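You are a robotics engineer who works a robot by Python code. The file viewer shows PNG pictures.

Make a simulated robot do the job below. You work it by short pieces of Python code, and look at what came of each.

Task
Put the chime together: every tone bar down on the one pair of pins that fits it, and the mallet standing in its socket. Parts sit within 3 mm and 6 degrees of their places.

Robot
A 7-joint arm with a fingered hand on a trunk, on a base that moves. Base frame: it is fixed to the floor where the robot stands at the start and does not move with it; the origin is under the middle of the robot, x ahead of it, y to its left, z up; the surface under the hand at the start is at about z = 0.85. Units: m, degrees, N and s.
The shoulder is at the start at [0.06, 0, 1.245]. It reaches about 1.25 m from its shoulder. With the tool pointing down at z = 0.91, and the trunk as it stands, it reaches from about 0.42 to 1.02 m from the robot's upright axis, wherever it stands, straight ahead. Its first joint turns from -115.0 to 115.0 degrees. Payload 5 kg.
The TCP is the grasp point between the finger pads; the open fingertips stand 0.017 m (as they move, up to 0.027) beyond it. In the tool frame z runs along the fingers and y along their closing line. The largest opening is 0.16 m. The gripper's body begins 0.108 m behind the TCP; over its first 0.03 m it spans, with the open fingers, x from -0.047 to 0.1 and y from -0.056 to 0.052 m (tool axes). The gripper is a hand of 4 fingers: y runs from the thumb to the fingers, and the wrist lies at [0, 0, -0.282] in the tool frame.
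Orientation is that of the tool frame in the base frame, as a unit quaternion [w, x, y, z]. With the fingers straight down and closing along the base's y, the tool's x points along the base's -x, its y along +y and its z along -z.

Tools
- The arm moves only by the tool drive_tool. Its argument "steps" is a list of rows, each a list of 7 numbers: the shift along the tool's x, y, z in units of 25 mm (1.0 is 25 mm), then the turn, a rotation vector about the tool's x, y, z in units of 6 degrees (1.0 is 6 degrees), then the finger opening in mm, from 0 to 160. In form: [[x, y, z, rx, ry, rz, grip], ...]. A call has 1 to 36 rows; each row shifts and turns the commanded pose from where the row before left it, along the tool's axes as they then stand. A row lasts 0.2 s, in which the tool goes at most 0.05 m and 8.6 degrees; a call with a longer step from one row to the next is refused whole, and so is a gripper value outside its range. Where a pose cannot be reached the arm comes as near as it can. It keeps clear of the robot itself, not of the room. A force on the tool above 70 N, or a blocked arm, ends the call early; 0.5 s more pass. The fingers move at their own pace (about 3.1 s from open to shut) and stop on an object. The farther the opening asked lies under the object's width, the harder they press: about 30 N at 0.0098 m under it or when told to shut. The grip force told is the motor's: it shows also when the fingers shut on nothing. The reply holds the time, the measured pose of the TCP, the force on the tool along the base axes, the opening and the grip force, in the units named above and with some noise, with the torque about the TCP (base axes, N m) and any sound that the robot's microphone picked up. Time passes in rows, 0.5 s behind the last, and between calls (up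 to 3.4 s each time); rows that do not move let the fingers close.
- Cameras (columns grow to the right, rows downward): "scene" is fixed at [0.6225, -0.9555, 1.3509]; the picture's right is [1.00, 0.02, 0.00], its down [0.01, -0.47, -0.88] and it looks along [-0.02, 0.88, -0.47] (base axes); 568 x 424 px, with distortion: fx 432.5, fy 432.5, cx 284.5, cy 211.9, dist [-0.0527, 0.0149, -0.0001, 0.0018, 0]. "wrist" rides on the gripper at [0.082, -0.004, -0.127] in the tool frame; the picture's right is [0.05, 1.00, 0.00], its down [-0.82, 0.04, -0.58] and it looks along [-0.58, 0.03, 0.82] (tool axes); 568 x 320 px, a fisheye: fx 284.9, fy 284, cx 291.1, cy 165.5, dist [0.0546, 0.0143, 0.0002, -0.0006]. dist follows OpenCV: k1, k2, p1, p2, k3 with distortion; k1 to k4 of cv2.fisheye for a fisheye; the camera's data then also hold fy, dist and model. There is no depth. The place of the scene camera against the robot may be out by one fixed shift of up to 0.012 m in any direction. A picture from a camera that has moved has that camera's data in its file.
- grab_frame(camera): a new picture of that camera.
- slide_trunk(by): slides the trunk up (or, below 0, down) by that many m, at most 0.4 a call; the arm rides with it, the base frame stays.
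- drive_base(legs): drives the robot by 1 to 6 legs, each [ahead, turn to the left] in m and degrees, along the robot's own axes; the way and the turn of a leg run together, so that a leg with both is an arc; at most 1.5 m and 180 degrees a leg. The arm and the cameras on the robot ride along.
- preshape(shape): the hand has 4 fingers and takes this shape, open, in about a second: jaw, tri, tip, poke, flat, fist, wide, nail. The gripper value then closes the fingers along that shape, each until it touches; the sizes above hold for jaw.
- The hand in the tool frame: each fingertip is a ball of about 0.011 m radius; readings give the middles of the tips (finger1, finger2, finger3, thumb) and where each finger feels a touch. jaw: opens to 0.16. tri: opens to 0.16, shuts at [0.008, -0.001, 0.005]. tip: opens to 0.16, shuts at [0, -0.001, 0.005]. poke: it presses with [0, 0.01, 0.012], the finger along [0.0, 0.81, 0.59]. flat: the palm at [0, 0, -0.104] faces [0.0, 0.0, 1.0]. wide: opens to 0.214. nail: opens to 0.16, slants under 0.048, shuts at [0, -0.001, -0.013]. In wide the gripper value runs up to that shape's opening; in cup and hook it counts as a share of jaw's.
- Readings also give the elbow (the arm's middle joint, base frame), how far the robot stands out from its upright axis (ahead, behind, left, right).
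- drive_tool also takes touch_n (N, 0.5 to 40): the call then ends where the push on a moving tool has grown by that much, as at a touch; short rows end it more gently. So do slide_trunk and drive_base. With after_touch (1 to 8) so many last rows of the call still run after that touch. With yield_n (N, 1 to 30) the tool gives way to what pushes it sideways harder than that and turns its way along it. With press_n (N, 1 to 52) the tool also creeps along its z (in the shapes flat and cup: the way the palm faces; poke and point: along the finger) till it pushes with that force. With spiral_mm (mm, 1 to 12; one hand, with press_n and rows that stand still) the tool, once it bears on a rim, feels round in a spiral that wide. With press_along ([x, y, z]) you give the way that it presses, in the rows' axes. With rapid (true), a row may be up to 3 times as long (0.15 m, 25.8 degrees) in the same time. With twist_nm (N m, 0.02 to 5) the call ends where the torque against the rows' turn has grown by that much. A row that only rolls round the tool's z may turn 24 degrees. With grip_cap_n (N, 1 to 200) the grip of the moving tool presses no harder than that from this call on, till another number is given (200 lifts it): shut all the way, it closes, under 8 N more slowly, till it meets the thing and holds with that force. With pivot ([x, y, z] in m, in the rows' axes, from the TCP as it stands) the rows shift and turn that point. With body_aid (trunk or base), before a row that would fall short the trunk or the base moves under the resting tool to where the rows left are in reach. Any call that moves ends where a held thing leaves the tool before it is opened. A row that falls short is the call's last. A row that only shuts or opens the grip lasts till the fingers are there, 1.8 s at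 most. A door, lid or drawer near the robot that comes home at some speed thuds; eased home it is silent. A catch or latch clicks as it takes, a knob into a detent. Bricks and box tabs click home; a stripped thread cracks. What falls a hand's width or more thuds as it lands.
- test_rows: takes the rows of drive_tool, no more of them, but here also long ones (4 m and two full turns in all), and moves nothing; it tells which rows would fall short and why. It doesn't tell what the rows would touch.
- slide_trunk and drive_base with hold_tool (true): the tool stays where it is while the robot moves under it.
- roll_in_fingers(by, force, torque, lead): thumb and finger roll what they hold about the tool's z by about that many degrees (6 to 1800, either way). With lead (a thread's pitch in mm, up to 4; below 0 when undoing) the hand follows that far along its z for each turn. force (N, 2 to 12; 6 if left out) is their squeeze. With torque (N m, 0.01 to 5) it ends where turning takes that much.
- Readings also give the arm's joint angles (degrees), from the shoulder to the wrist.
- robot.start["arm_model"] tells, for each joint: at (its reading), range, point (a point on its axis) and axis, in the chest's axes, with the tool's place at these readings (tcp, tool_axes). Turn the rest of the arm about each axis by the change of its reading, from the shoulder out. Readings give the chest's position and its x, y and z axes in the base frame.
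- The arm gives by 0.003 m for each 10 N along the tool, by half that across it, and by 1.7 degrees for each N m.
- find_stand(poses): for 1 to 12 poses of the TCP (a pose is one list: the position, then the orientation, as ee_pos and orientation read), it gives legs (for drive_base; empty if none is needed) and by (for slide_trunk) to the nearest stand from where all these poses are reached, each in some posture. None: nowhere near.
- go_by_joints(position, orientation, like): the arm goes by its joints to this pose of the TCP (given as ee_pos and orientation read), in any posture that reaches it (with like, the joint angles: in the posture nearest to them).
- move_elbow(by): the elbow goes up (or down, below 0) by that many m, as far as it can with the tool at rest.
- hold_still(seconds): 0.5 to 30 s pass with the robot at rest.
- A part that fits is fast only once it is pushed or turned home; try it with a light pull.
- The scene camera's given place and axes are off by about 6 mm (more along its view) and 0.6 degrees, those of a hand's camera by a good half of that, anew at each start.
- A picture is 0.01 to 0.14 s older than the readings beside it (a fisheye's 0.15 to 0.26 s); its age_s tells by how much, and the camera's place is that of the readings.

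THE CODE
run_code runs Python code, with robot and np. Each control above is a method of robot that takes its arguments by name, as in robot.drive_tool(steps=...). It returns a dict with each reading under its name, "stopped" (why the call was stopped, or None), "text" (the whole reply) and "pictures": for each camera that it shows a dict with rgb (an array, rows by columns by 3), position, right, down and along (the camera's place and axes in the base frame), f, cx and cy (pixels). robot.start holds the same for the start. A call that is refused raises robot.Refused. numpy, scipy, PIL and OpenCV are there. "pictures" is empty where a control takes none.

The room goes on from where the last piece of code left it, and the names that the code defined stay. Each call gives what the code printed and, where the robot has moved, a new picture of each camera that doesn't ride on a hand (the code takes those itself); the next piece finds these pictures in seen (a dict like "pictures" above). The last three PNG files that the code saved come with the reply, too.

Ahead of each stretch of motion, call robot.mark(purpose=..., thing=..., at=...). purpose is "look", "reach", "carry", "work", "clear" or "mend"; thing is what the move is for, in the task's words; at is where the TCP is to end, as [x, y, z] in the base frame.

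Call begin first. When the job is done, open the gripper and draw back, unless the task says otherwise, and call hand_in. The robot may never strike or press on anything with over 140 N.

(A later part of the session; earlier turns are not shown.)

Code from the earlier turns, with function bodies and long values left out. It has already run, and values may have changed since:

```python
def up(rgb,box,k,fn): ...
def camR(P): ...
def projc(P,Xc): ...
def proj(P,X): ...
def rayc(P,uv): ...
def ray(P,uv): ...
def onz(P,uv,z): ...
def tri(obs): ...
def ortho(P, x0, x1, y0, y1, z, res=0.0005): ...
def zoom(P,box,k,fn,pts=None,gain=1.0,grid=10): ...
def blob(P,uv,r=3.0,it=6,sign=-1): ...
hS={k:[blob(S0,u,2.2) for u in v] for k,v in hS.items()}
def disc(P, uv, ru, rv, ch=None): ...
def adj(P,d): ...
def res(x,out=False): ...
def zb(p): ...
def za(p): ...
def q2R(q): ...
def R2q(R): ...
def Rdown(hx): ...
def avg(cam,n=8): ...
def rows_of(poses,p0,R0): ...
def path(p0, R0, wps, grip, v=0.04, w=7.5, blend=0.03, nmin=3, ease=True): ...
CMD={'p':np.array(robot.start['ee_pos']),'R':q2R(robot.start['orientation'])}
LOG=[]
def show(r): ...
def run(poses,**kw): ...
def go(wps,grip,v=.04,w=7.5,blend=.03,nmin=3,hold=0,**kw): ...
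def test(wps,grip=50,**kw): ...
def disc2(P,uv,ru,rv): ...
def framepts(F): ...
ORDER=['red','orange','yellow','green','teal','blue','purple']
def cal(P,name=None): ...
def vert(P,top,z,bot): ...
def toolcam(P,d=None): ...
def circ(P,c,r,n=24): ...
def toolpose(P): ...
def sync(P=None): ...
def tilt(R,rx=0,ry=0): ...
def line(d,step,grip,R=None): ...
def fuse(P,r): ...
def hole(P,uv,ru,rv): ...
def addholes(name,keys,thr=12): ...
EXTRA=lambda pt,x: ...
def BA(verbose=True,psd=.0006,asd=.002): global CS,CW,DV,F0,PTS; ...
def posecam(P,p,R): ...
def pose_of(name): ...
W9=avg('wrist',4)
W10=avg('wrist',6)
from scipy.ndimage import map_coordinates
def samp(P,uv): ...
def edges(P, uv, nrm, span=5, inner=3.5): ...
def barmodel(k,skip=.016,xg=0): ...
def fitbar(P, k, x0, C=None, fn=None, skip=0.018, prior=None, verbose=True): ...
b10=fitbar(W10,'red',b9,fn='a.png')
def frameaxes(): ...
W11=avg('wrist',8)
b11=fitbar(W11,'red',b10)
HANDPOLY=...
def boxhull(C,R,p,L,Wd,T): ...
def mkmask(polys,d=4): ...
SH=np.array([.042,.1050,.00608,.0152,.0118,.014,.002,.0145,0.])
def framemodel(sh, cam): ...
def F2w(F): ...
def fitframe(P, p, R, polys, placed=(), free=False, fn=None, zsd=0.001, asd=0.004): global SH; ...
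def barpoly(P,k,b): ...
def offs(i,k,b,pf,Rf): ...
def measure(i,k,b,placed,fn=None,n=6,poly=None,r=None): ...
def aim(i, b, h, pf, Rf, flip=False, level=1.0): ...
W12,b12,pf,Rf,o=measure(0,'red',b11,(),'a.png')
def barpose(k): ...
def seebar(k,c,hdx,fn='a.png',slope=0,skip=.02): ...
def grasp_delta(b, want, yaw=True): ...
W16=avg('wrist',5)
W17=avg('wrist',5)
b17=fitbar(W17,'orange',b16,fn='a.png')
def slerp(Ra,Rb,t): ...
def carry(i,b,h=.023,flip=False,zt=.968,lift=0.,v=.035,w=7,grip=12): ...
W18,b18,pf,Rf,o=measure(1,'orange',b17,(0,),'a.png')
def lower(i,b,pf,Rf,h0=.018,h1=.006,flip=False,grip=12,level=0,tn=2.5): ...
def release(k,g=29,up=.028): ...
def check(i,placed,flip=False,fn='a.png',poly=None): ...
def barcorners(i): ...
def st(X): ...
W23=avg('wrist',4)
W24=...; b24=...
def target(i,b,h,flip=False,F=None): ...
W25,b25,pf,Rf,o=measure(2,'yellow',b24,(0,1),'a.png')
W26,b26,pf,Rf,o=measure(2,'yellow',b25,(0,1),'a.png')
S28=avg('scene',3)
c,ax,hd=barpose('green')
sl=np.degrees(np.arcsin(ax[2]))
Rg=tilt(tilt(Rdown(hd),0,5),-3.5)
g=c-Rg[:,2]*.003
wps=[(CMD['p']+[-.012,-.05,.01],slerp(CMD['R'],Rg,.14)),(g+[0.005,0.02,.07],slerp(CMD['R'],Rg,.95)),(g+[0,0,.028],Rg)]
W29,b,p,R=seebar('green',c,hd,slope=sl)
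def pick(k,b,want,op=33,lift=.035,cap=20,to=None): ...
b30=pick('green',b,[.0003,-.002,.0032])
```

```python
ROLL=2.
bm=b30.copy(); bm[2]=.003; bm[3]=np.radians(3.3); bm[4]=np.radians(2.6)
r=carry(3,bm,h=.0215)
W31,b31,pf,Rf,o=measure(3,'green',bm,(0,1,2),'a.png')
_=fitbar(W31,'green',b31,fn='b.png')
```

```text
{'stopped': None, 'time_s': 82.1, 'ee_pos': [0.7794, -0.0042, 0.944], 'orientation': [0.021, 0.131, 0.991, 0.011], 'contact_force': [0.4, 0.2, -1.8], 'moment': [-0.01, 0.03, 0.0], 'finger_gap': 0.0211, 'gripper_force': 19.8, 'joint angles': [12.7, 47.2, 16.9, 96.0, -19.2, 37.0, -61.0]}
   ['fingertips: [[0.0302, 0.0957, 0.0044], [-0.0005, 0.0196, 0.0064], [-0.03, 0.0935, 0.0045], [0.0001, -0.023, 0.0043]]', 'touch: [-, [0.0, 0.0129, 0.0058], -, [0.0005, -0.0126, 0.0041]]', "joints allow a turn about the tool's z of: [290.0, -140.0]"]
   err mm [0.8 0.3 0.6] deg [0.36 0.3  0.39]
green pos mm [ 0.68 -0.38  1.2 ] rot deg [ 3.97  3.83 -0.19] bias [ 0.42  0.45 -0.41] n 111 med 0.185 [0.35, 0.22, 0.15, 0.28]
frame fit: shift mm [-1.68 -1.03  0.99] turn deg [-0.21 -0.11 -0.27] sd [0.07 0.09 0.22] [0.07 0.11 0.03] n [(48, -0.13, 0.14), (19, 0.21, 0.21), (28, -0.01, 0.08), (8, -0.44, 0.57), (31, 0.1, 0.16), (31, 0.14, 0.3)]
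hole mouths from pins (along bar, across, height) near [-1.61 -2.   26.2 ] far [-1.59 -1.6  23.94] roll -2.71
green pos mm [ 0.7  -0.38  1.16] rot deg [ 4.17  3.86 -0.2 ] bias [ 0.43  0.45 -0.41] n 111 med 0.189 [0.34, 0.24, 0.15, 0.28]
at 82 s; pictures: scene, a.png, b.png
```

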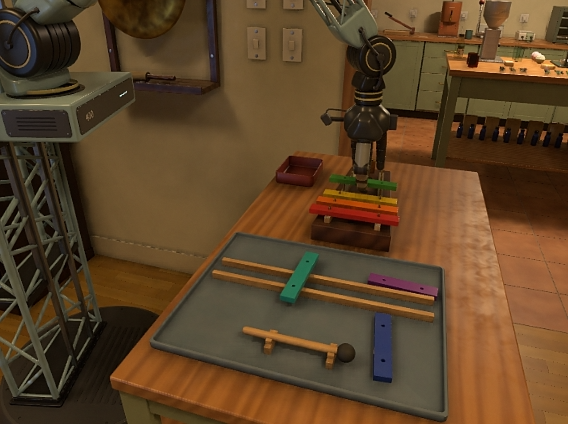

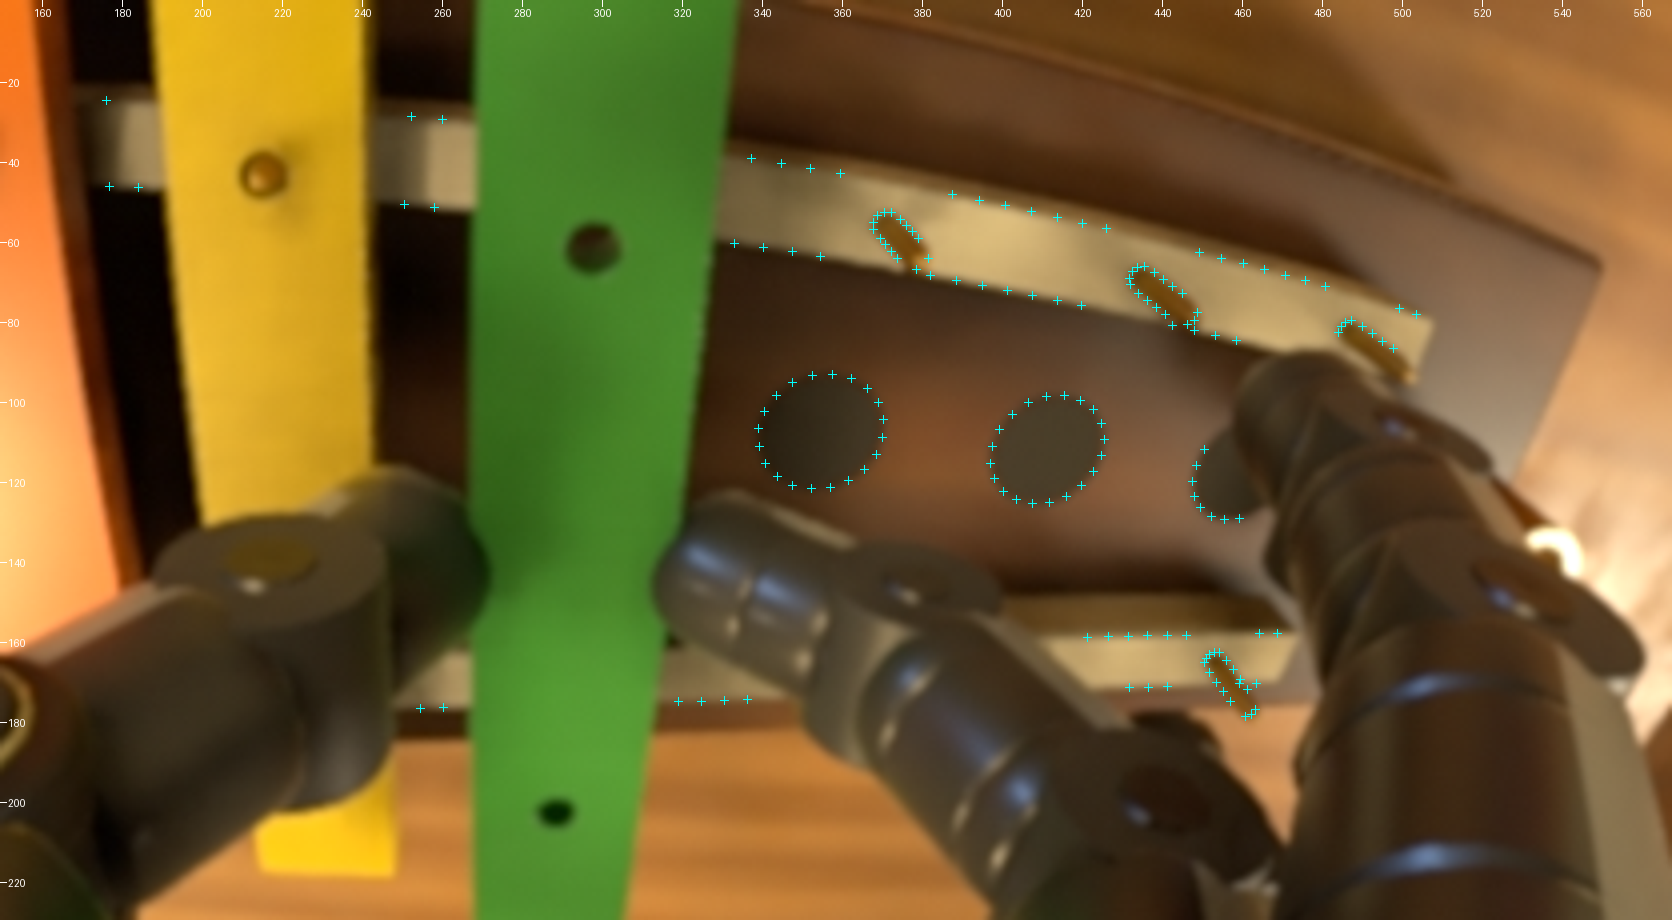

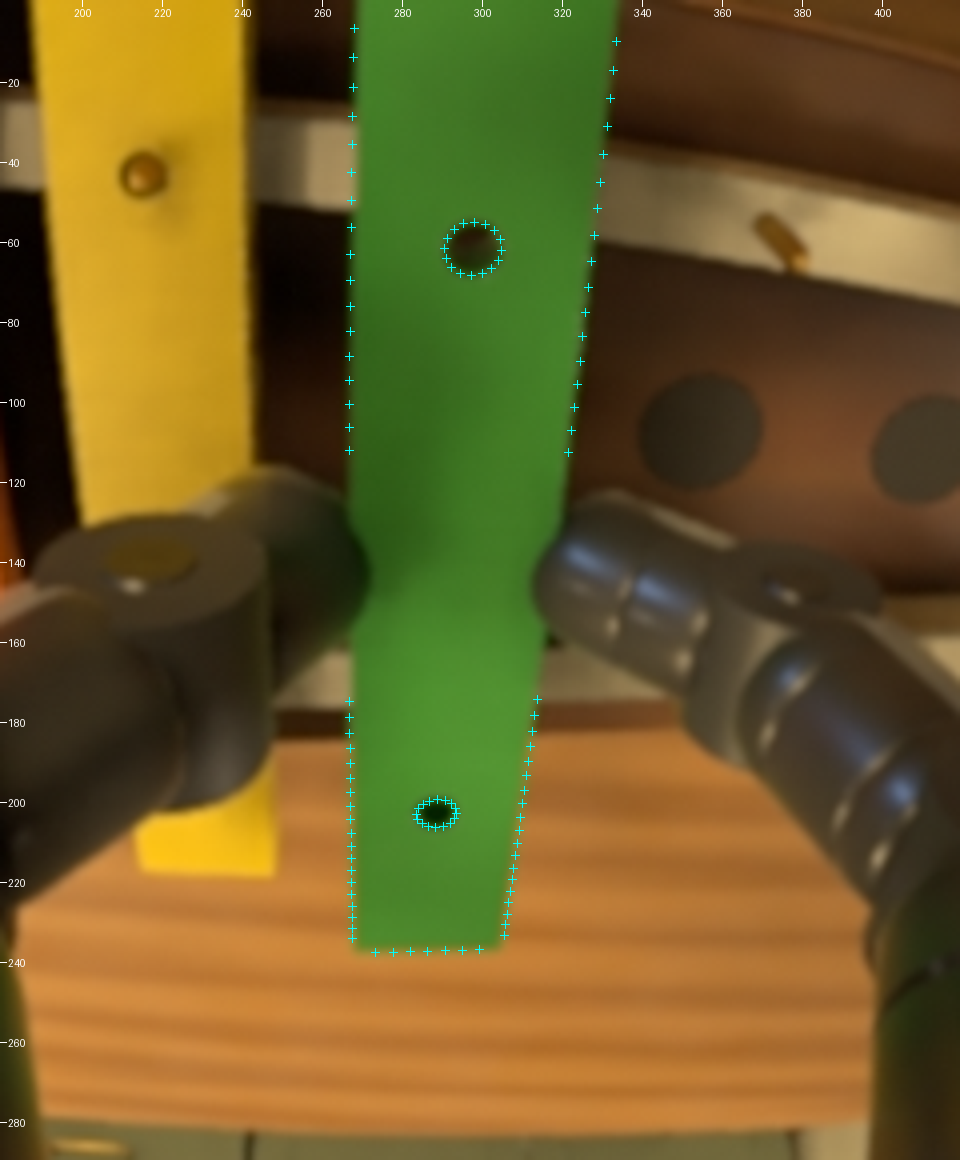

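```python
GAM=1.
def samp(P,uv):
    key='lin%.2f'%GAM
    if key not in P: P[key]=255*(P['f32']/255)**GAM
    return np.stack([map_coordinates(P[key][...,c],[uv[...,1],uv[...,0]],order=3,mode='nearest') for c in range(3)],-1)
def edges(P,uv,nrm,span=5,inner=3.5):
    t=np.arange(-span-inner,span+inner+.01,.25); C=samp(P,uv[:,None]+t[None,:,None]*nrm[:,None]); G=np.linalg.norm(np.gradient(C,.25,axis=1),axis=2)
    G1=np.linalg.norm(np.gradient(255*(np.clip(C,0,None)/255)**(1/GAM),.25,axis=1),axis=2)
    out=np.full(len(uv),np.nan); st=np.zeros(len(uv))
    for i in range(len(uv)):
        g=G[i]; m=np.abs(t)<=span; j=np.argmax(np.where(m,g,0))
        if abs(t[j])>=span-.01: continue
        w=np.clip(g-.5*g[j],0,None); a=j;b=j
        while a>0 and w[a-1]>0: a-=1
        while b<len(t)-1 and w[b+1]>0: b+=1
        out[i]=(w[a:b+1]*t[a:b+1]).sum()/w[a:b+1].sum(); st[i]=G1[i,j]
    return out,st
for GAM in (1.,.7,1.5):
    print('gamma',GAM)
    for P in (W16,W17,W18): fitbar(P,'orange',b17)
    for P in (W23,W24,W25): fitbar(P,'yellow',b24)
    for P in (W9,W10,W11,W12): fitbar(P,'red',b10)
    fitbar(W31,'green',bm)
```

```text
gamma 1.0
orange pos mm [-0.27 -0.53  3.87] rot deg [2.51 0.22 0.14] bias [0.33 0.49 0.2 ] n 119 med 0.075 [0.12, 0.03, 0.07, 0.1]
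orange pos mm [-0.07 -0.54  3.6 ] rot deg [2.48 0.29 0.11] bias [ 0.18  0.48 -0.02] n 119 med 0.101 [0.18, 0.09, 0.09, 0.12]
orange pos mm [ 0.07 -0.57  3.15] rot deg [3.06 0.61 0.08] bias [ 0.25  0.53 -0.  ] n 119 med 0.145 [0.25, 0.14, 0.26, 0.2]
yellow pos mm [ 0.76 -1.06  1.21] rot deg [ 3.32 -0.19 -2.28] bias [0.35 0.52 0.27] n 115 med 0.074 [0.14, 0.07, 0.18, 0.08]
yellow pos mm [ 0.87 -1.05  1.27] rot deg [ 3.44 -0.42 -2.24] bias [0.15 0.57 0.08] n 115 med 0.099 [0.22, 0.1, 0.1, 0.06]
yellow pos mm [ 0.96 -1.04  0.43] rot deg [ 3.04  0.17 -2.17] bias [0.45 0.5  0.07] n 114 med 0.122 [0.25, 0.24, 0.49, 0.21]
red pos mm [ 3.04 -0.73  0.73] rot deg [ 0.81  0.08 -3.63] bias [0.16 0.6  0.16] n 121 med 0.103 [0.18, 0.15, 0.19, 0.09]
red pos mm [ 3.33 -0.76  0.81] rot deg [ 1.08 -0.67 -3.58] bias [0.41 0.52 0.  ] n 121 med 0.113 [0.2, 0.07, 0.34, 0.12]
red pos mm [ 3.25 -0.65  0.5 ] rot deg [ 0.82 -0.34 -3.42] bias [ 0.19  0.48 -0.31] n 120 med 0.143 [0.89, 0.1, 0.34, 0.19]
red pos mm [ 3.37 -0.68  0.18] rot deg [ 0.08 -0.22 -3.41] bias [ 0.26  0.45 -0.26] n 121 med 0.166 [0.25, 0.16, 0.34, 0.25]
green pos mm [ 0.68 -0.38  1.2 ] rot deg [ 3.97  3.83 -0.19] bias [ 0.42  0.45 -0.41] n 111 med 0.185 [0.35, 0.22, 0.15, 0.28]
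gamma 0.7
orange pos mm [-0.16 -0.53  3.46] rot deg [2.62 0.55 0.12] bias [0.55 0.62 0.15] n 119 med 0.115 [0.19, 0.07, 0.09, 0.11]
orange pos mm [ 0.13 -0.55  3.05] rot deg [2.06 0.63 0.1 ] bias [ 0.34  0.65 -0.27] n 119 med 0.172 [0.28, 0.19, 0.14, 0.14]
orange pos mm [ 0.41 -0.59  2.11] rot deg [3.28 1.33 0.01] bias [ 0.5   0.72 -0.21] n 118 med 0.27 [0.42, 0.46, 0.43, 0.26]
yellow pos mm [ 0.77 -1.07  1.12] rot deg [ 3.47 -0.08 -2.28] bias [0.51 0.65 0.39] n 115 med 0.093 [0.18, 0.08, 0.2, 0.08]
yellow pos mm [ 0.86 -1.09  1.4 ] rot deg [ 3.67 -0.55 -2.25] bias [0.24 0.74 0.02] n 115 med 0.13 [0.39, 0.1, 0.18, 0.07]
yellow pos mm [ 1.21 -1.04 -0.34] rot deg [ 3.36  0.78 -2.24] bias [0.71 0.62 0.01] n 113 med 0.224 [0.4, 0.46, 0.53, 0.24]
red pos mm [ 3.1  -0.72  0.49] rot deg [ 0.72  0.26 -3.63] bias [0.36 0.93 0.24] n 121 med 0.151 [0.27, 0.25, 0.2, 0.1]
red pos mm [ 3.53 -0.77  0.71] rot deg [ 1.17 -0.72 -3.6 ] bias [ 0.63  0.87 -0.02] n 118 med 0.144 [0.3, 0.1, 0.14, 0.15]
red pos mm [ 3.39 -0.61  0.24] rot deg [ 0.93 -0.24 -3.38] bias [ 0.5   0.71 -0.45] n 120 med 0.135 [0.37, 0.14, 0.52, 0.23]
red pos mm [ 3.43 -0.63 -0.09] rot deg [ 0.15 -0.06 -3.38] bias [ 0.49  0.69 -0.37] n 120 med 0.221 [0.32, 0.21, 0.43, 0.33]
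green pos mm [-4.72 -0.34  3.4 ] rot deg [ 3.69  5.7  -0.33] bias [-0.25  0.13 -0.02] n 92 med 0.22 [0.48, 0.07, 0.64, 1.4]
gamma 1.5
orange pos mm [-0.28 -0.54  4.01] rot deg [2.18 0.05 0.14] bias [0.05 0.26 0.05] n 119 med 0.059 [0.12, 0.06, 0.07, 0.1]
orange pos mm [-0.2  -0.55  4.  ] rot deg [2.5  0.   0.14] bias [-0.04  0.21  0.  ] n 119 med 0.057 [0.1, 0.07, 0.09, 0.12]
orange pos mm [-0.15 -0.58  3.87] rot deg [2.45 0.2  0.12] bias [-0.02  0.25  0.01] n 119 med 0.079 [0.11, 0.09, 0.23, 0.15]
yellow pos mm [ 0.81 -1.06  1.19] rot deg [ 3.1  -0.26 -2.29] bias [0.09 0.26 0.04] n 115 med 0.065 [0.12, 0.07, 0.17, 0.08]
yellow pos mm [ 0.84 -1.04  1.27] rot deg [ 3.51 -0.39 -2.25] bias [-0.01  0.26  0.01] n 115 med 0.072 [0.13, 0.09, 0.12, 0.07]
yellow pos mm [ 0.79 -1.04  1.09] rot deg [ 2.93 -0.29 -2.14] bias [0.09 0.21 0.02] n 114 med 0.083 [0.12, 0.11, 0.28, 0.14]
red pos mm [ 2.99 -0.75  0.98] rot deg [ 0.8  -0.1  -3.63] bias [-0.07  0.24  0.01] n 121 med 0.064 [0.12, 0.08, 0.17, 0.09]
red pos mm [ 3.02 -0.74  1.03] rot deg [ 1.06 -0.61 -3.58] bias [-0.07  0.15 -0.  ] n 121 med 0.082 [0.17, 0.05, 0.12, 0.11]
red pos mm [ 3.17 -0.71  0.79] rot deg [ 1.03 -0.49 -3.46] bias [-0.07  0.2  -0.11] n 119 med 0.105 [0.85, 0.06, 0.29, 0.16]
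red pos mm [ 3.21 -0.73  0.79] rot deg [ 0.1  -0.6  -3.45] bias [-0.07  0.17 -0.12] n 121 med 0.107 [0.16, 0.05, 0.31, 0.18]
green pos mm [ 0.2  -0.35  2.44] rot deg [ 3.91  3.14 -0.13] bias [ 0.09  0.13 -0.17] n 112 med 0.091 [0.17, 0.07, 0.13, 0.2]
at 82 s; pictures: none, as the robot has not moved
```

```python
for GAM in (1.85,2.2):
    print('gamma',GAM)
    for P in (W16,W17,W18): fitbar(P,'orange',b17)
    for P in (W23,W24,W25): fitbar(P,'yellow',b24)
    for P in (W9,W10,W11,W12): fitbar(P,'red',b10)
    fitbar(W31,'green',bm)
GAM=2.1
Ssave=SH.copy()
for P,k,b_,pl in [(W11,'red',b11,()),(W12,'red',b12,()),(W18,'orange',b18,(0,)),(W26,'yellow',b26,(0,1))]:
    SH=Ssave.copy(); p,R=toolpose(P); fitframe(P,p,R,HANDPOLY+barpoly(P,k,b_),pl,free=True)
SH=Ssave.copy()
```

```text
gamma 1.85
orange pos mm [-0.34 -0.53  4.24] rot deg [ 2.48 -0.07  0.15] bias [-0.13  0.12 -0.01] n 119 med 0.068 [0.12, 0.1, 0.07, 0.12]
orange pos mm [-0.29 -0.55  4.27] rot deg [ 2.7  -0.15  0.15] bias [-0.18  0.05 -0.01] n 119 med 0.07 [0.12, 0.12, 0.09, 0.14]
orange pos mm [-0.28 -0.57  4.23] rot deg [2.6  0.01 0.13] bias [-0.17  0.09 -0.  ] n 119 med 0.086 [0.11, 0.15, 0.21, 0.17]
yellow pos mm [ 0.73 -1.05  1.45] rot deg [ 3.42 -0.41 -2.29] bias [-0.08  0.11 -0.01] n 115 med 0.07 [0.11, 0.1, 0.16, 0.09]
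yellow pos mm [ 0.78 -1.03  1.4 ] rot deg [ 3.81 -0.43 -2.25] bias [-0.13  0.08 -0.01] n 115 med 0.079 [0.13, 0.09, 0.13, 0.08]
yellow pos mm [ 0.65 -1.04  1.46] rot deg [ 2.97 -0.5  -2.13] bias [-0.07  0.04  0.  ] n 115 med 0.077 [0.1, 0.09, 0.31, 0.12]
red pos mm [ 2.93 -0.76  1.23] rot deg [ 0.8  -0.23 -3.63] bias [-0.23  0.04 -0.06] n 121 med 0.074 [0.11, 0.11, 0.16, 0.11]
red pos mm [ 2.96 -0.74  1.15] rot deg [ 1.07 -0.64 -3.58] bias [-0.18 -0.04 -0.04] n 121 med 0.084 [0.24, 0.05, 0.17, 0.12]
red pos mm [ 3.14 -0.75  0.9 ] rot deg [ 1.63 -0.6  -3.48] bias [-0.23  0.03 -0.01] n 115 med 0.106 [1.01, 0.12, 0.32, 0.15]
red pos mm [ 3.12 -0.75  1.18] rot deg [ 0.11 -0.83 -3.46] bias [-0.24  0.01 -0.06] n 121 med 0.099 [0.15, 0.05, 0.26, 0.18]
green pos mm [-0.07 -0.33  3.15] rot deg [ 3.97  2.74 -0.09] bias [-0.11 -0.02 -0.02] n 112 med 0.063 [0.1, 0.09, 0.13, 0.19]
gamma 2.2
orange pos mm [-0.35 -0.53  4.33] rot deg [ 2.6  -0.12  0.15] bias [-0.28  0.   -0.1 ] n 119 med 0.077 [0.13, 0.12, 0.08, 0.14]
orange pos mm [-0.36 -0.54  4.48] rot deg [ 3.02 -0.27  0.16] bias [-0.32 -0.08 -0.04] n 119 med 0.085 [0.15, 0.17, 0.09, 0.16]
orange pos mm [-0.4  -0.56  4.57] rot deg [ 2.85 -0.16  0.15] bias [-0.31 -0.04 -0.02] n 119 med 0.11 [0.12, 0.21, 0.2, 0.21]
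yellow pos mm [ 0.71 -1.05  1.51] rot deg [ 3.44 -0.45 -2.29] bias [-0.21 -0.03 -0.12] n 115 med 0.07 [0.11, 0.11, 0.15, 0.09]
yellow pos mm [ 0.74 -1.03  1.48] rot deg [ 3.94 -0.47 -2.25] bias [-0.24 -0.07 -0.07] n 115 med 0.092 [0.16, 0.1, 0.13, 0.09]
yellow pos mm [ 0.55 -1.03  1.77] rot deg [ 3.08 -0.68 -2.13] bias [-0.21 -0.09 -0.01] n 115 med 0.075 [0.11, 0.11, 0.24, 0.13]
red pos mm [ 2.95 -0.76  1.19] rot deg [ 0.71 -0.22 -3.63] bias [-0.34 -0.12 -0.21] n 121 med 0.071 [0.11, 0.11, 0.15, 0.11]
red pos mm [ 2.97 -0.74  1.11] rot deg [ 1.01 -0.61 -3.58] bias [-0.28 -0.2  -0.16] n 121 med 0.084 [0.29, 0.05, 0.19, 0.12]
red pos mm [ 3.13 -0.77  0.95] rot deg [ 2.93 -0.75 -3.48] bias [-0.35 -0.14  0.01] n 114 med 0.13 [1.08, 0.25, 0.3, 0.12]
red pos mm [ 3.05 -0.76  1.43] rot deg [ 0.15 -1.   -3.47] bias [-0.38 -0.14 -0.05] n 121 med 0.109 [0.19, 0.09, 0.22, 0.2]
green pos mm [-0.21 -0.33  3.49] rot deg [ 3.58  2.48 -0.06] bias [-0.26 -0.17  0.01] n 112 med 0.102 [0.13, 0.12, 0.12, 0.17]
frame fit: shift mm [ 0.11 -0.54  0.04] turn deg [-0.1  -0.1  -0.02] sd [0.12 0.07 0.24] [0.06 0.1  0.02] n [(76, -0.01, 0.08), (28, 0.08, 0.09), (49, -0.05, 0.09), (16, 0.03, 0.26), (41, 0.03, 0.07), (41, -0.11, 0.16)]
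shape mm [ 42.   104.92   6.07  13.9   11.06  11.79   2.2   14.15   0.  ]
frame fit: shift mm [-1.38 -0.23  1.25] turn deg [-0.04  0.09 -0.03] sd [0.1  0.06 0.23] [0.06 0.1  0.03] n [(52, -0.02, 0.08), (25, 0.09, 0.11), (41, -0.06, 0.1), (17, -0.09, 0.24), (36, 0.05, 0.09), (37, -0.26, 0.35)]
shape mm [ 42.   104.89   6.06  13.9   11.1   11.79   2.16  14.42   0.  ]
frame fit: shift mm [ 1.3   0.77 -0.69] turn deg [-0.07 -0.15  0.04] sd [0.11 0.07 0.23] [0.06 0.1  0.02] n [(48, -0.0, 0.11), (31, 0.07, 0.1), (43, -0.05, 0.07), (15, -0.03, 0.24), (42, 0.05, 0.09), (45, -0.02, 0.18)]
shape mm [ 42.   104.9    6.07  13.87  11.09  11.76   2.17  14.17   0.  ]
frame fit: shift mm [ 0.03  0.24 -0.1 ] turn deg [-0.05 -0.04 -0.12] sd [0.1  0.08 0.23] [0.07 0.11 0.03] n [(42, -0.01, 0.1), (25, 0.09, 0.12), (41, -0.04, 0.07), (16, -0.0, 0.28), (37, 0.03, 0.08), (41, -0.07, 0.22)]
shape mm [ 42.   104.88   6.08  13.95  11.12  11.71   2.14  14.34   0.  ]
at 82 s; pictures: none, as the robot has not moved
```

```python
GAM=1.85
p,R=toolpose(W11); fitframe(W11,p,R,HANDPOLY+barpoly(W11,'red',b11),(),free=True); SH[:3]=[.042,.1049,.00607]
W31,b31,pf,Rf,o=measure(3,'green',bm,(0,1,2))
def seat(i,k,b,pf,Rf,placed,flip=False,poly=None,h1=.006):
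    pa,Ra=aim(i,b,.0190,pf,Rf,flip,level=0)
    r=go([(pa,Ra)],12,v=.005,nmin=2,hold=1)
    P,b,pf,Rf,o=measure(i,k,b,placed,'a.png',poly=poly)
    if np.abs(o[:,:2]).max()<.9:
        r=lower(i,b,pf,Rf,h0=min(.0175,o[:,2].mean()*1e-3-.001),h1=h1,flip=flip)
        P,b,pf,Rf,o=measure(i,k,b,placed,'a.png',poly=poly)
        S=avg('scene',3); zoom(S,(295,140,425,230),10,'c.png',gain=1.6)
    return P,b,pf,Rf,o
W32,b32,pf,Rf,o=seat(3,'green',b31,pf,Rf,(0,1,2))
```

```text
frame fit: shift mm [ 0.1  -0.52 -0.02] turn deg [-0.1  -0.13 -0.02] sd [0.12 0.07 0.24] [0.06 0.1  0.02] n [(76, -0.01, 0.08), (28, 0.09, 0.1), (49, -0.05, 0.09), (16, 0.01, 0.25), (41, 0.03, 0.06), (41, -0.12, 0.14)]
shape mm [ 42.   104.91   6.07  13.89  11.01  11.91   2.16  14.14   0.  ]
green pos mm [-0.06 -0.33  3.12] rot deg [ 3.96  2.75 -0.09] bias [-0.1  -0.02 -0.02] n 112 med 0.067 [0.11, 0.09, 0.13, 0.18]
frame fit: shift mm [-1.64 -1.09  1.21] turn deg [-0.22  0.05 -0.28] sd [0.07 0.09 0.2 ] [0.07 0.1  0.03] n [(49, -0.07, 0.12), (19, 0.16, 0.16), (28, 0.02, 0.06), (9, -0.24, 0.52), (31, 0.13, 0.14), (31, 0.09, 0.13)]
hole mouths from pins (along bar, across, height) near [-0.59 -1.9  23.83] far [-0.53 -1.64 22.97] roll -2.75
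aim: shift mm [ 1.01  1.55 -4.4 ] turn [ 0.   -0.   -0.17]
{'stopped': None, 'time_s': 83.0, 'ee_pos': [0.7782, -0.0043, 0.9388], 'orientation': [0.021, 0.132, 0.991, 0.011], 'contact_force': [0.6, -0.4, -2.2], 'moment': [-0.02, 0.0, 0.0], 'finger_gap': 0.0211, 'gripper_force': 20.1, 'joint angles': [12.6, 47.6, 16.8, 96.0, -19.2, 36.6, -60.8]}
   ['fingertips: [[0.0302, 0.0957, 0.0044], [-0.0005, 0.0196, 0.0064], [-0.03, 0.0935, 0.0045], [0.0001, -0.023, 0.0043]]', 'touch: [-, [0.0007, 0.0135, 0.0058], -, [0.0004, -0.0127, 0.0043]]', "joints allow a turn about the tool's z of: [290.0, -140.0]"]
   err mm [-1.4 -1.3 -0.2] deg [0.36 0.3  0.45]
green pos mm [-0.1  -0.33  3.18] rot deg [ 4.03  2.68 -0.08] bias [-0.09 -0.02 -0.01] n 112 med 0.068 [0.11, 0.06, 0.13, 0.16]
frame fit: shift mm [0.47 0.93 1.77] turn deg [-0.19  0.04  0.03] sd [0.07 0.09 0.21] [0.07 0.11 0.03] n [(46, -0.11, 0.12), (18, 0.17, 0.17), (29, 0.04, 0.1), (11, -0.04, 0.17), (27, 0.07, 0.1), (33, -0.02, 0.19)]
hole mouths from pins (along bar, across, height) near [ 0.42  0.93 19.17] far [ 0.49  1.51 18.41] roll -2.72
at 83 s; pictures: scene, a.png
```

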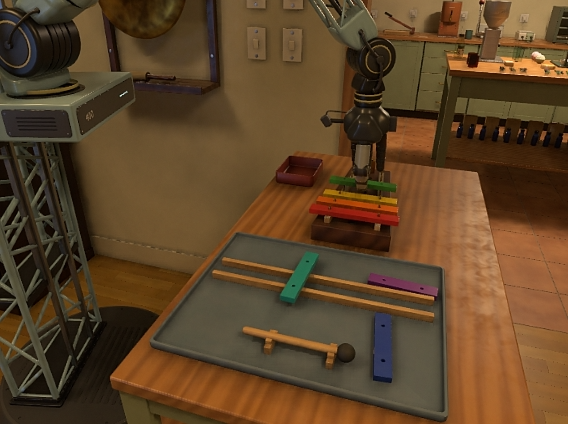

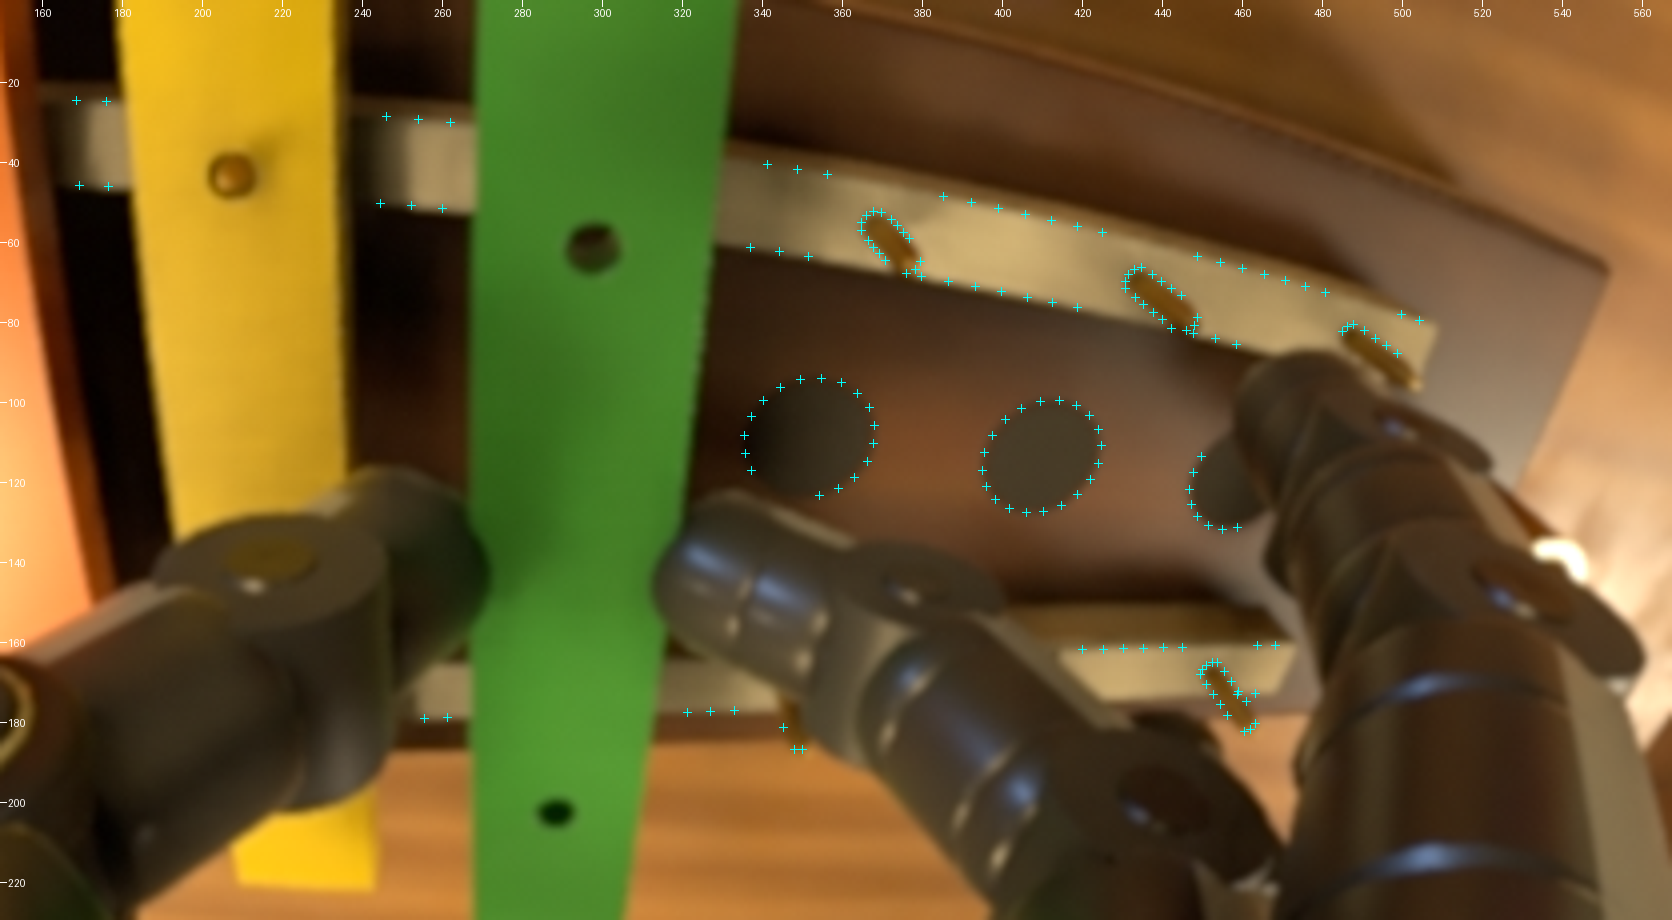

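```python
r=robot.hold_still(seconds=0.5); LOG.append(r); show(r)
W33,b33,pf,Rf,o=measure(3,'green',b32,(0,1,2)); print(W33['age_s'],W32['age_s'],W31['age_s'])
```

```text
{'stopped': None, 'time_s': 83.5, 'ee_pos': [0.7782, -0.0043, 0.9389], 'orientation': [0.021, 0.132, 0.991, 0.011], 'contact_force': [-0.5, 0.1, -0.8], 'moment': [0.0, 0.0, -0.03], 'finger_gap': 0.0211, 'gripper_force': 19.5, 'joint angles': [12.6, 47.5, 16.8, 96.0, -19.2, 36.6, -60.8]}
   ['mean force: [-0.02, -0.19, -0.95]', 'fingertips: [[0.0302, 0.0957, 0.0044], [-0.0005, 0.0196, 0.0064], [-0.03, 0.0935, 0.0045], [0.0001, -0.023, 0.0043]]', 'touch: [-, [0.0, 0.0135, 0.0061], -, [0.0004, -0.0127, 0.0048]]']
green pos mm [-0.12 -0.34  3.22] rot deg [ 3.81  2.64 -0.07] bias [-0.07 -0.01 -0.01] n 112 med 0.076 [0.11, 0.06, 0.13, 0.18]
frame fit: shift mm [0.17 0.75 0.89] turn deg [-0.17  0.07  0.03] sd [0.07 0.09 0.21] [0.07 0.11 0.03] n [(46, -0.16, 0.18), (18, 0.17, 0.17), (30, 0.06, 0.09), (11, -0.24, 0.4), (27, 0.08, 0.12), (32, -0.04, 0.16)]
hole mouths from pins (along bar, across, height) near [ 0.21  0.73 18.31] far [ 0.28  1.3  17.56] roll -2.49
0.226 0.214 0.21
at 84 s; pictures: scene
```

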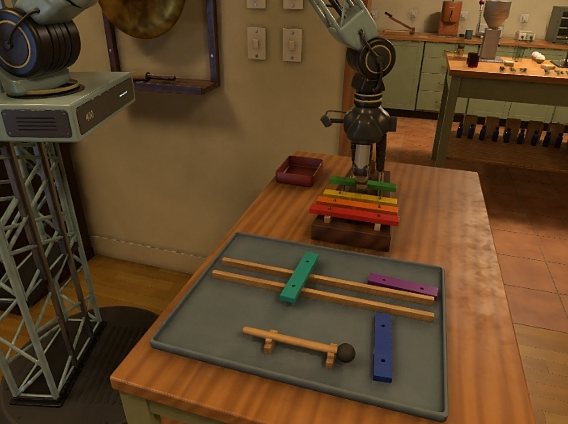

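```python
def lower(i,b,pf,Rf,h0=.018,h1=.006,flip=False,grip=12,level=0,tn=2.5):
    pa,Ra=aim(i,b,h0,pf,Rf,flip,level=level); n=int(round((h0-h1)/.0015))
    return run([(pa,Ra,grip),(pa-[0,0,.0005],Ra,grip)]+[(pa-[0,0,.0015*(j+1)],Ra,grip) for j in range(n)],touch_n=tn)
r=lower(3,b33,pf,Rf,h0=.0178,h1=.006)
W34,b34,pf,Rf,o=measure(3,'green',b33,(0,1,2),'a.png')
S=avg('scene',3); zoom(S,(295,140,425,230),10,'c.png',gain=1.6)
```

```text
aim: shift mm [-0.5  -0.91 -0.13] turn [ 0.   -0.   -0.38]
{'stopped': "stopped in row 9: the force on the tool changed by as much as was asked; the commanded pose now lies on the row's line, as far along as the tool got", 'time_s': 85.8, 'ee_pos': [0.7805, -0.0037, 0.9317], 'orientation': [0.022, 0.136, 0.991, 0.005], 'contact_force': [-0.5, -0.2, -0.5], 'moment': [0.01, -0.02, 0.05], 'finger_gap': 0.0212, 'gripper_force': 19.9, 'joint angles': [11.8, 48.1, 16.0, 95.9, -19.6, 36.1, -59.8]}
   ['fingertips: [[0.0302, 0.0957, 0.0044], [-0.0005, 0.0196, 0.0064], [-0.03, 0.0935, 0.0045], [0.0001, -0.023, 0.0043]]', 'touch: [-, [0.0001, 0.013, 0.0065], -, [-0.0006, -0.0138, 0.0045]]', "joints allow a turn about the tool's z of: [290.0, -140.0]", "stopped in row 9: the force on the tool changed by as much as was asked; the commanded pose now lies on the row's line, as far along as the tool got"]
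   err mm [1.4 0.2 4.9] deg [-0.33  0.28  0.35]
green pos mm [-0.06 -0.18  3.07] rot deg [ 4.99  2.64 -0.12] bias [-0.06  0.    0.  ] n 112 med 0.066 [0.09, 0.08, 0.16, 0.15]
frame fit: shift mm [-0.66 -0.29  0.21] turn deg [-0.13  0.14 -0.01] sd [0.07 0.09 0.2 ] [0.07 0.11 0.03] n [(42, -0.14, 0.17), (18, 0.21, 0.21), (29, 0.02, 0.11), (10, 0.04, 0.17), (26, 0.09, 0.12), (35, 0.07, 0.18)]
hole mouths from pins (along bar, across, height) near [ 0.29  0.37 10.64] far [ 0.36  0.21 10.05] roll -4.28
at 86 s; pictures: scene, a.png, c.png
```

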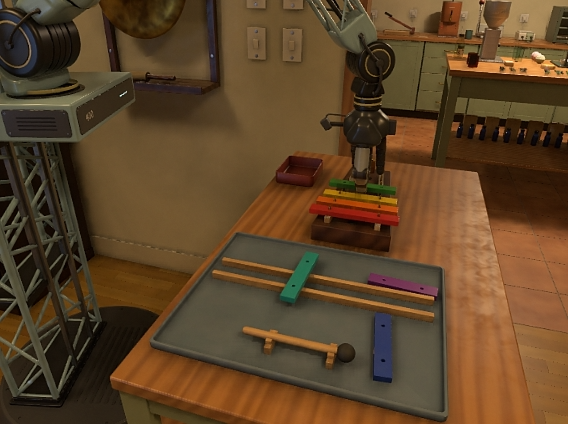

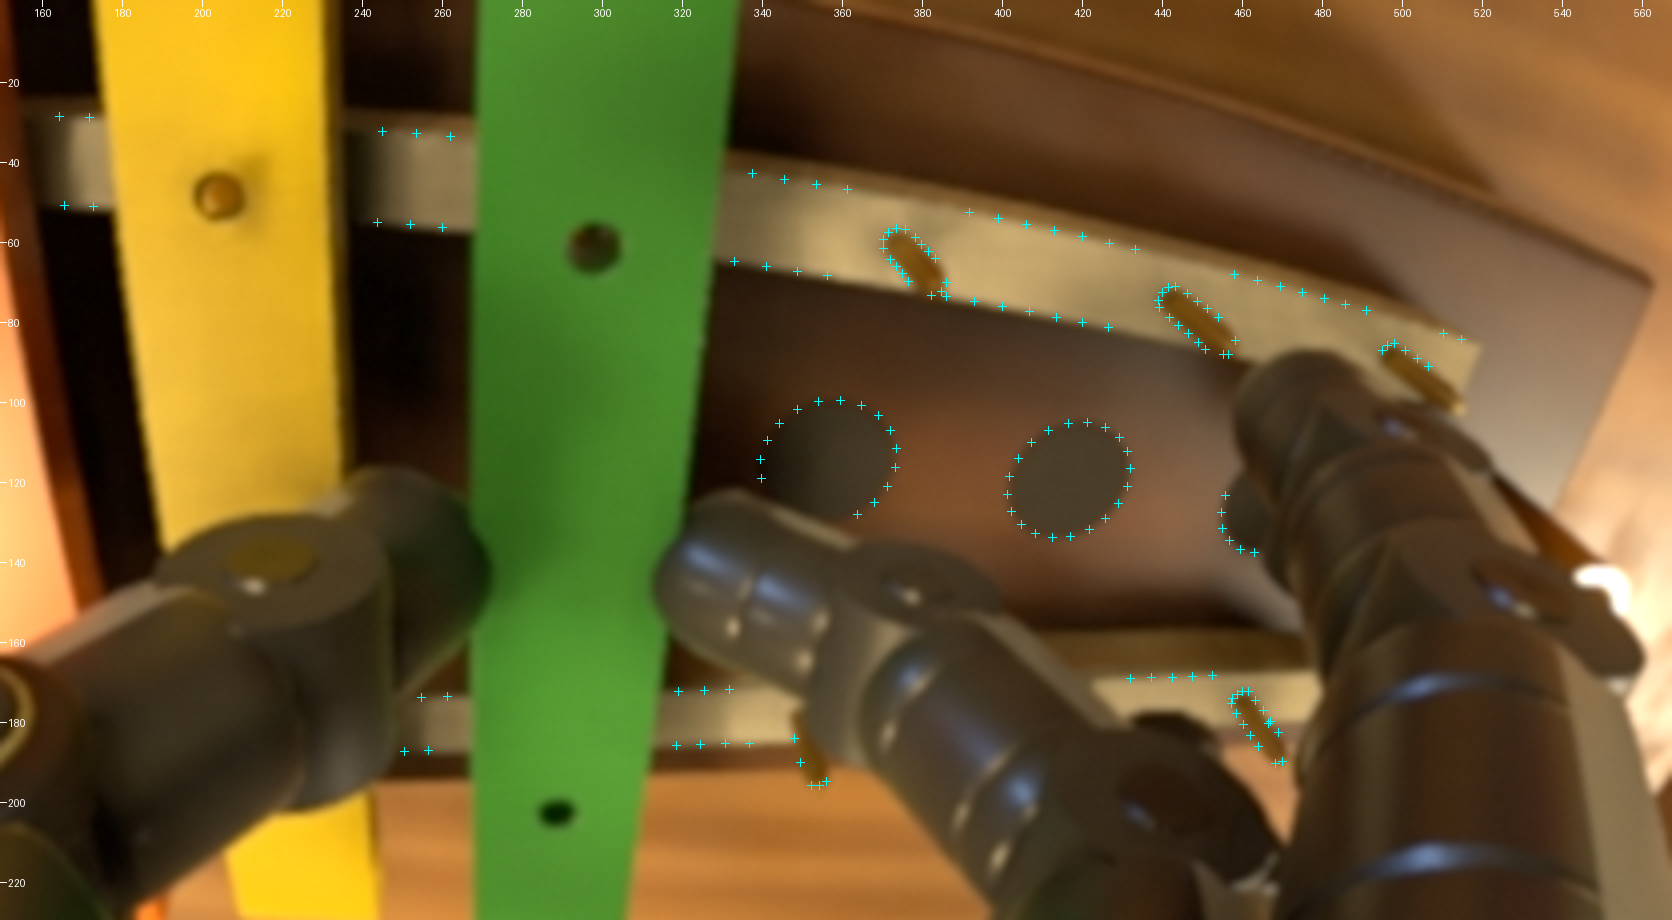

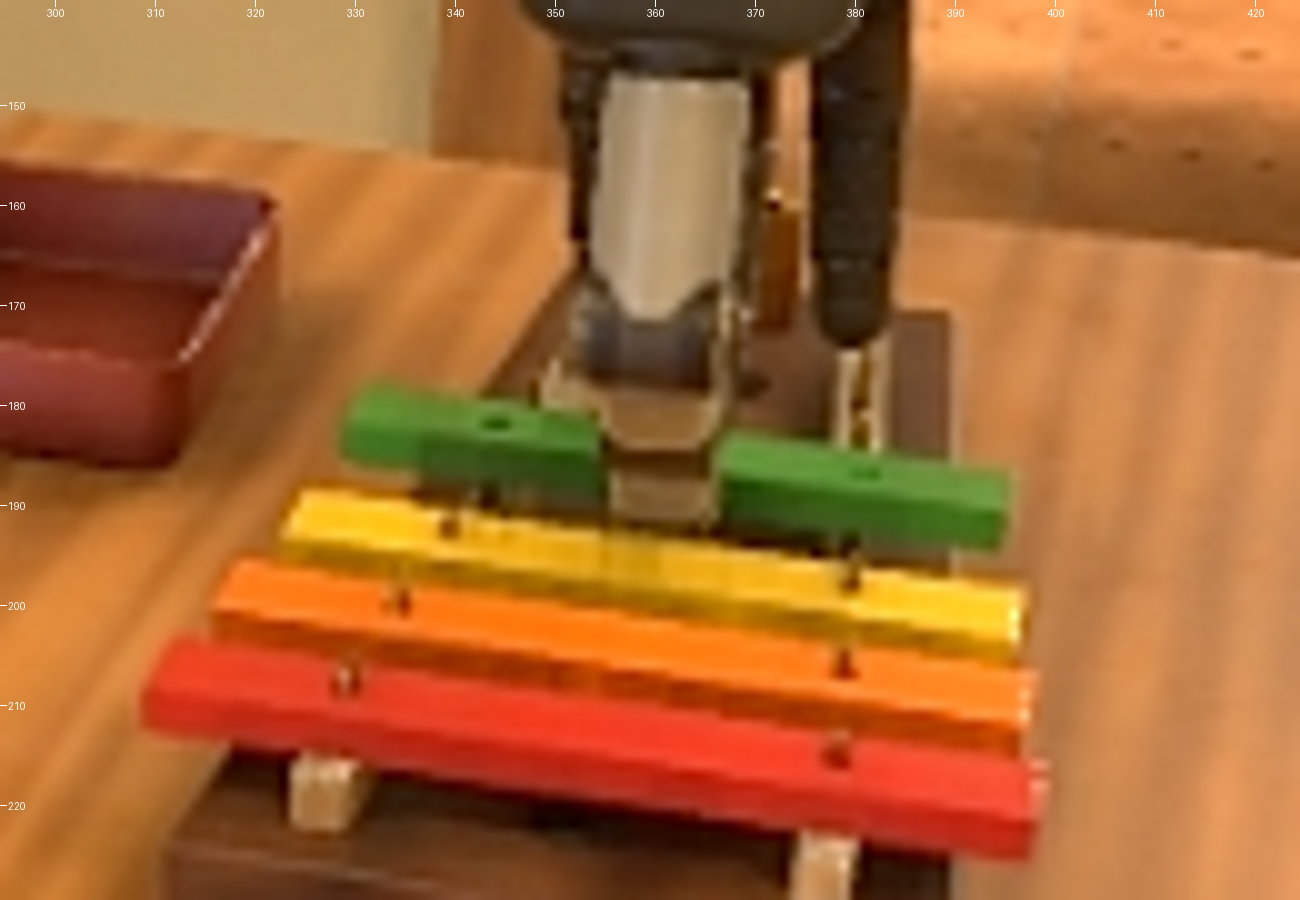

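```python
r=release('green'); W35=check(3,(0,1,2,3),fn='b.png')
S35=avg('scene',4); zoom(S35,(300,165,410,235),14,'c.png',gain=1.5,pts=proj(cal(S35),np.vstack([barcorners(i) for i in range(4)])))
for k in ORDER[4:]: print(k,[(blob(S35,hS[k][i],2.2)-hS[k][i]).round(2) for i in (0,1)])
```

```text
{'stopped': None, 'time_s': 88.1, 'ee_pos': [0.7786, -0.0057, 0.9583], 'orientation': [0.022, 0.136, 0.99, 0.007], 'contact_force': [-0.3, 0.5, 1.0], 'moment': [0.03, -0.01, -0.01], 'finger_gap': 0.0333, 'gripper_force': 0.1, 'joint angles': [12.5, 45.8, 16.8, 96.2, -18.9, 38.0, -60.4]}
   ['fingertips: [[0.0296, 0.1206, -0.012], [-0.0001, 0.0277, 0.0072], [-0.0302, 0.1201, -0.0103], [-0.0003, -0.0299, 0.0037]]', "joints allow a turn about the tool's z of: [290.0, -140.0]"]
   err mm [-1.9 -2.  -1.4] deg [ 0.23 -0.03 -0.01]
frame fit: shift mm [-0.13  1.06  0.42] turn deg [-0.1   0.05 -0.04] sd [0.09 0.11 0.27] [0.1  0.11 0.03] n [(55, -0.12, 0.16), (20, 0.23, 0.23), (32, 0.02, 0.06), (12, 0.13, 0.3), (28, 0.03, 0.09), (34, 0.08, 0.15)]
green pos mm [ 1.61 -1.19 40.31] rot deg [ 1.54  2.57 -0.2 ] bias [-0.01 -0.06 -0.02] n 131 med 0.068 [0.13, 0.09, 0.22, 0.47]
hole mouths from pins (along bar, across, height) near [-0.41 -0.75  0.2 ] far [-0.34 -0.77 -0.16] roll -0.63
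teal [array([-1.15, -0.12]), array([0.52, 0.12])]
blue [array([-0.01, -0.09]), array([-0.04, -0.04])]
purple [array([0., 0.]), array([-0.03, -0.04])]
at 88 s; pictures: scene, b.png, c.png
```

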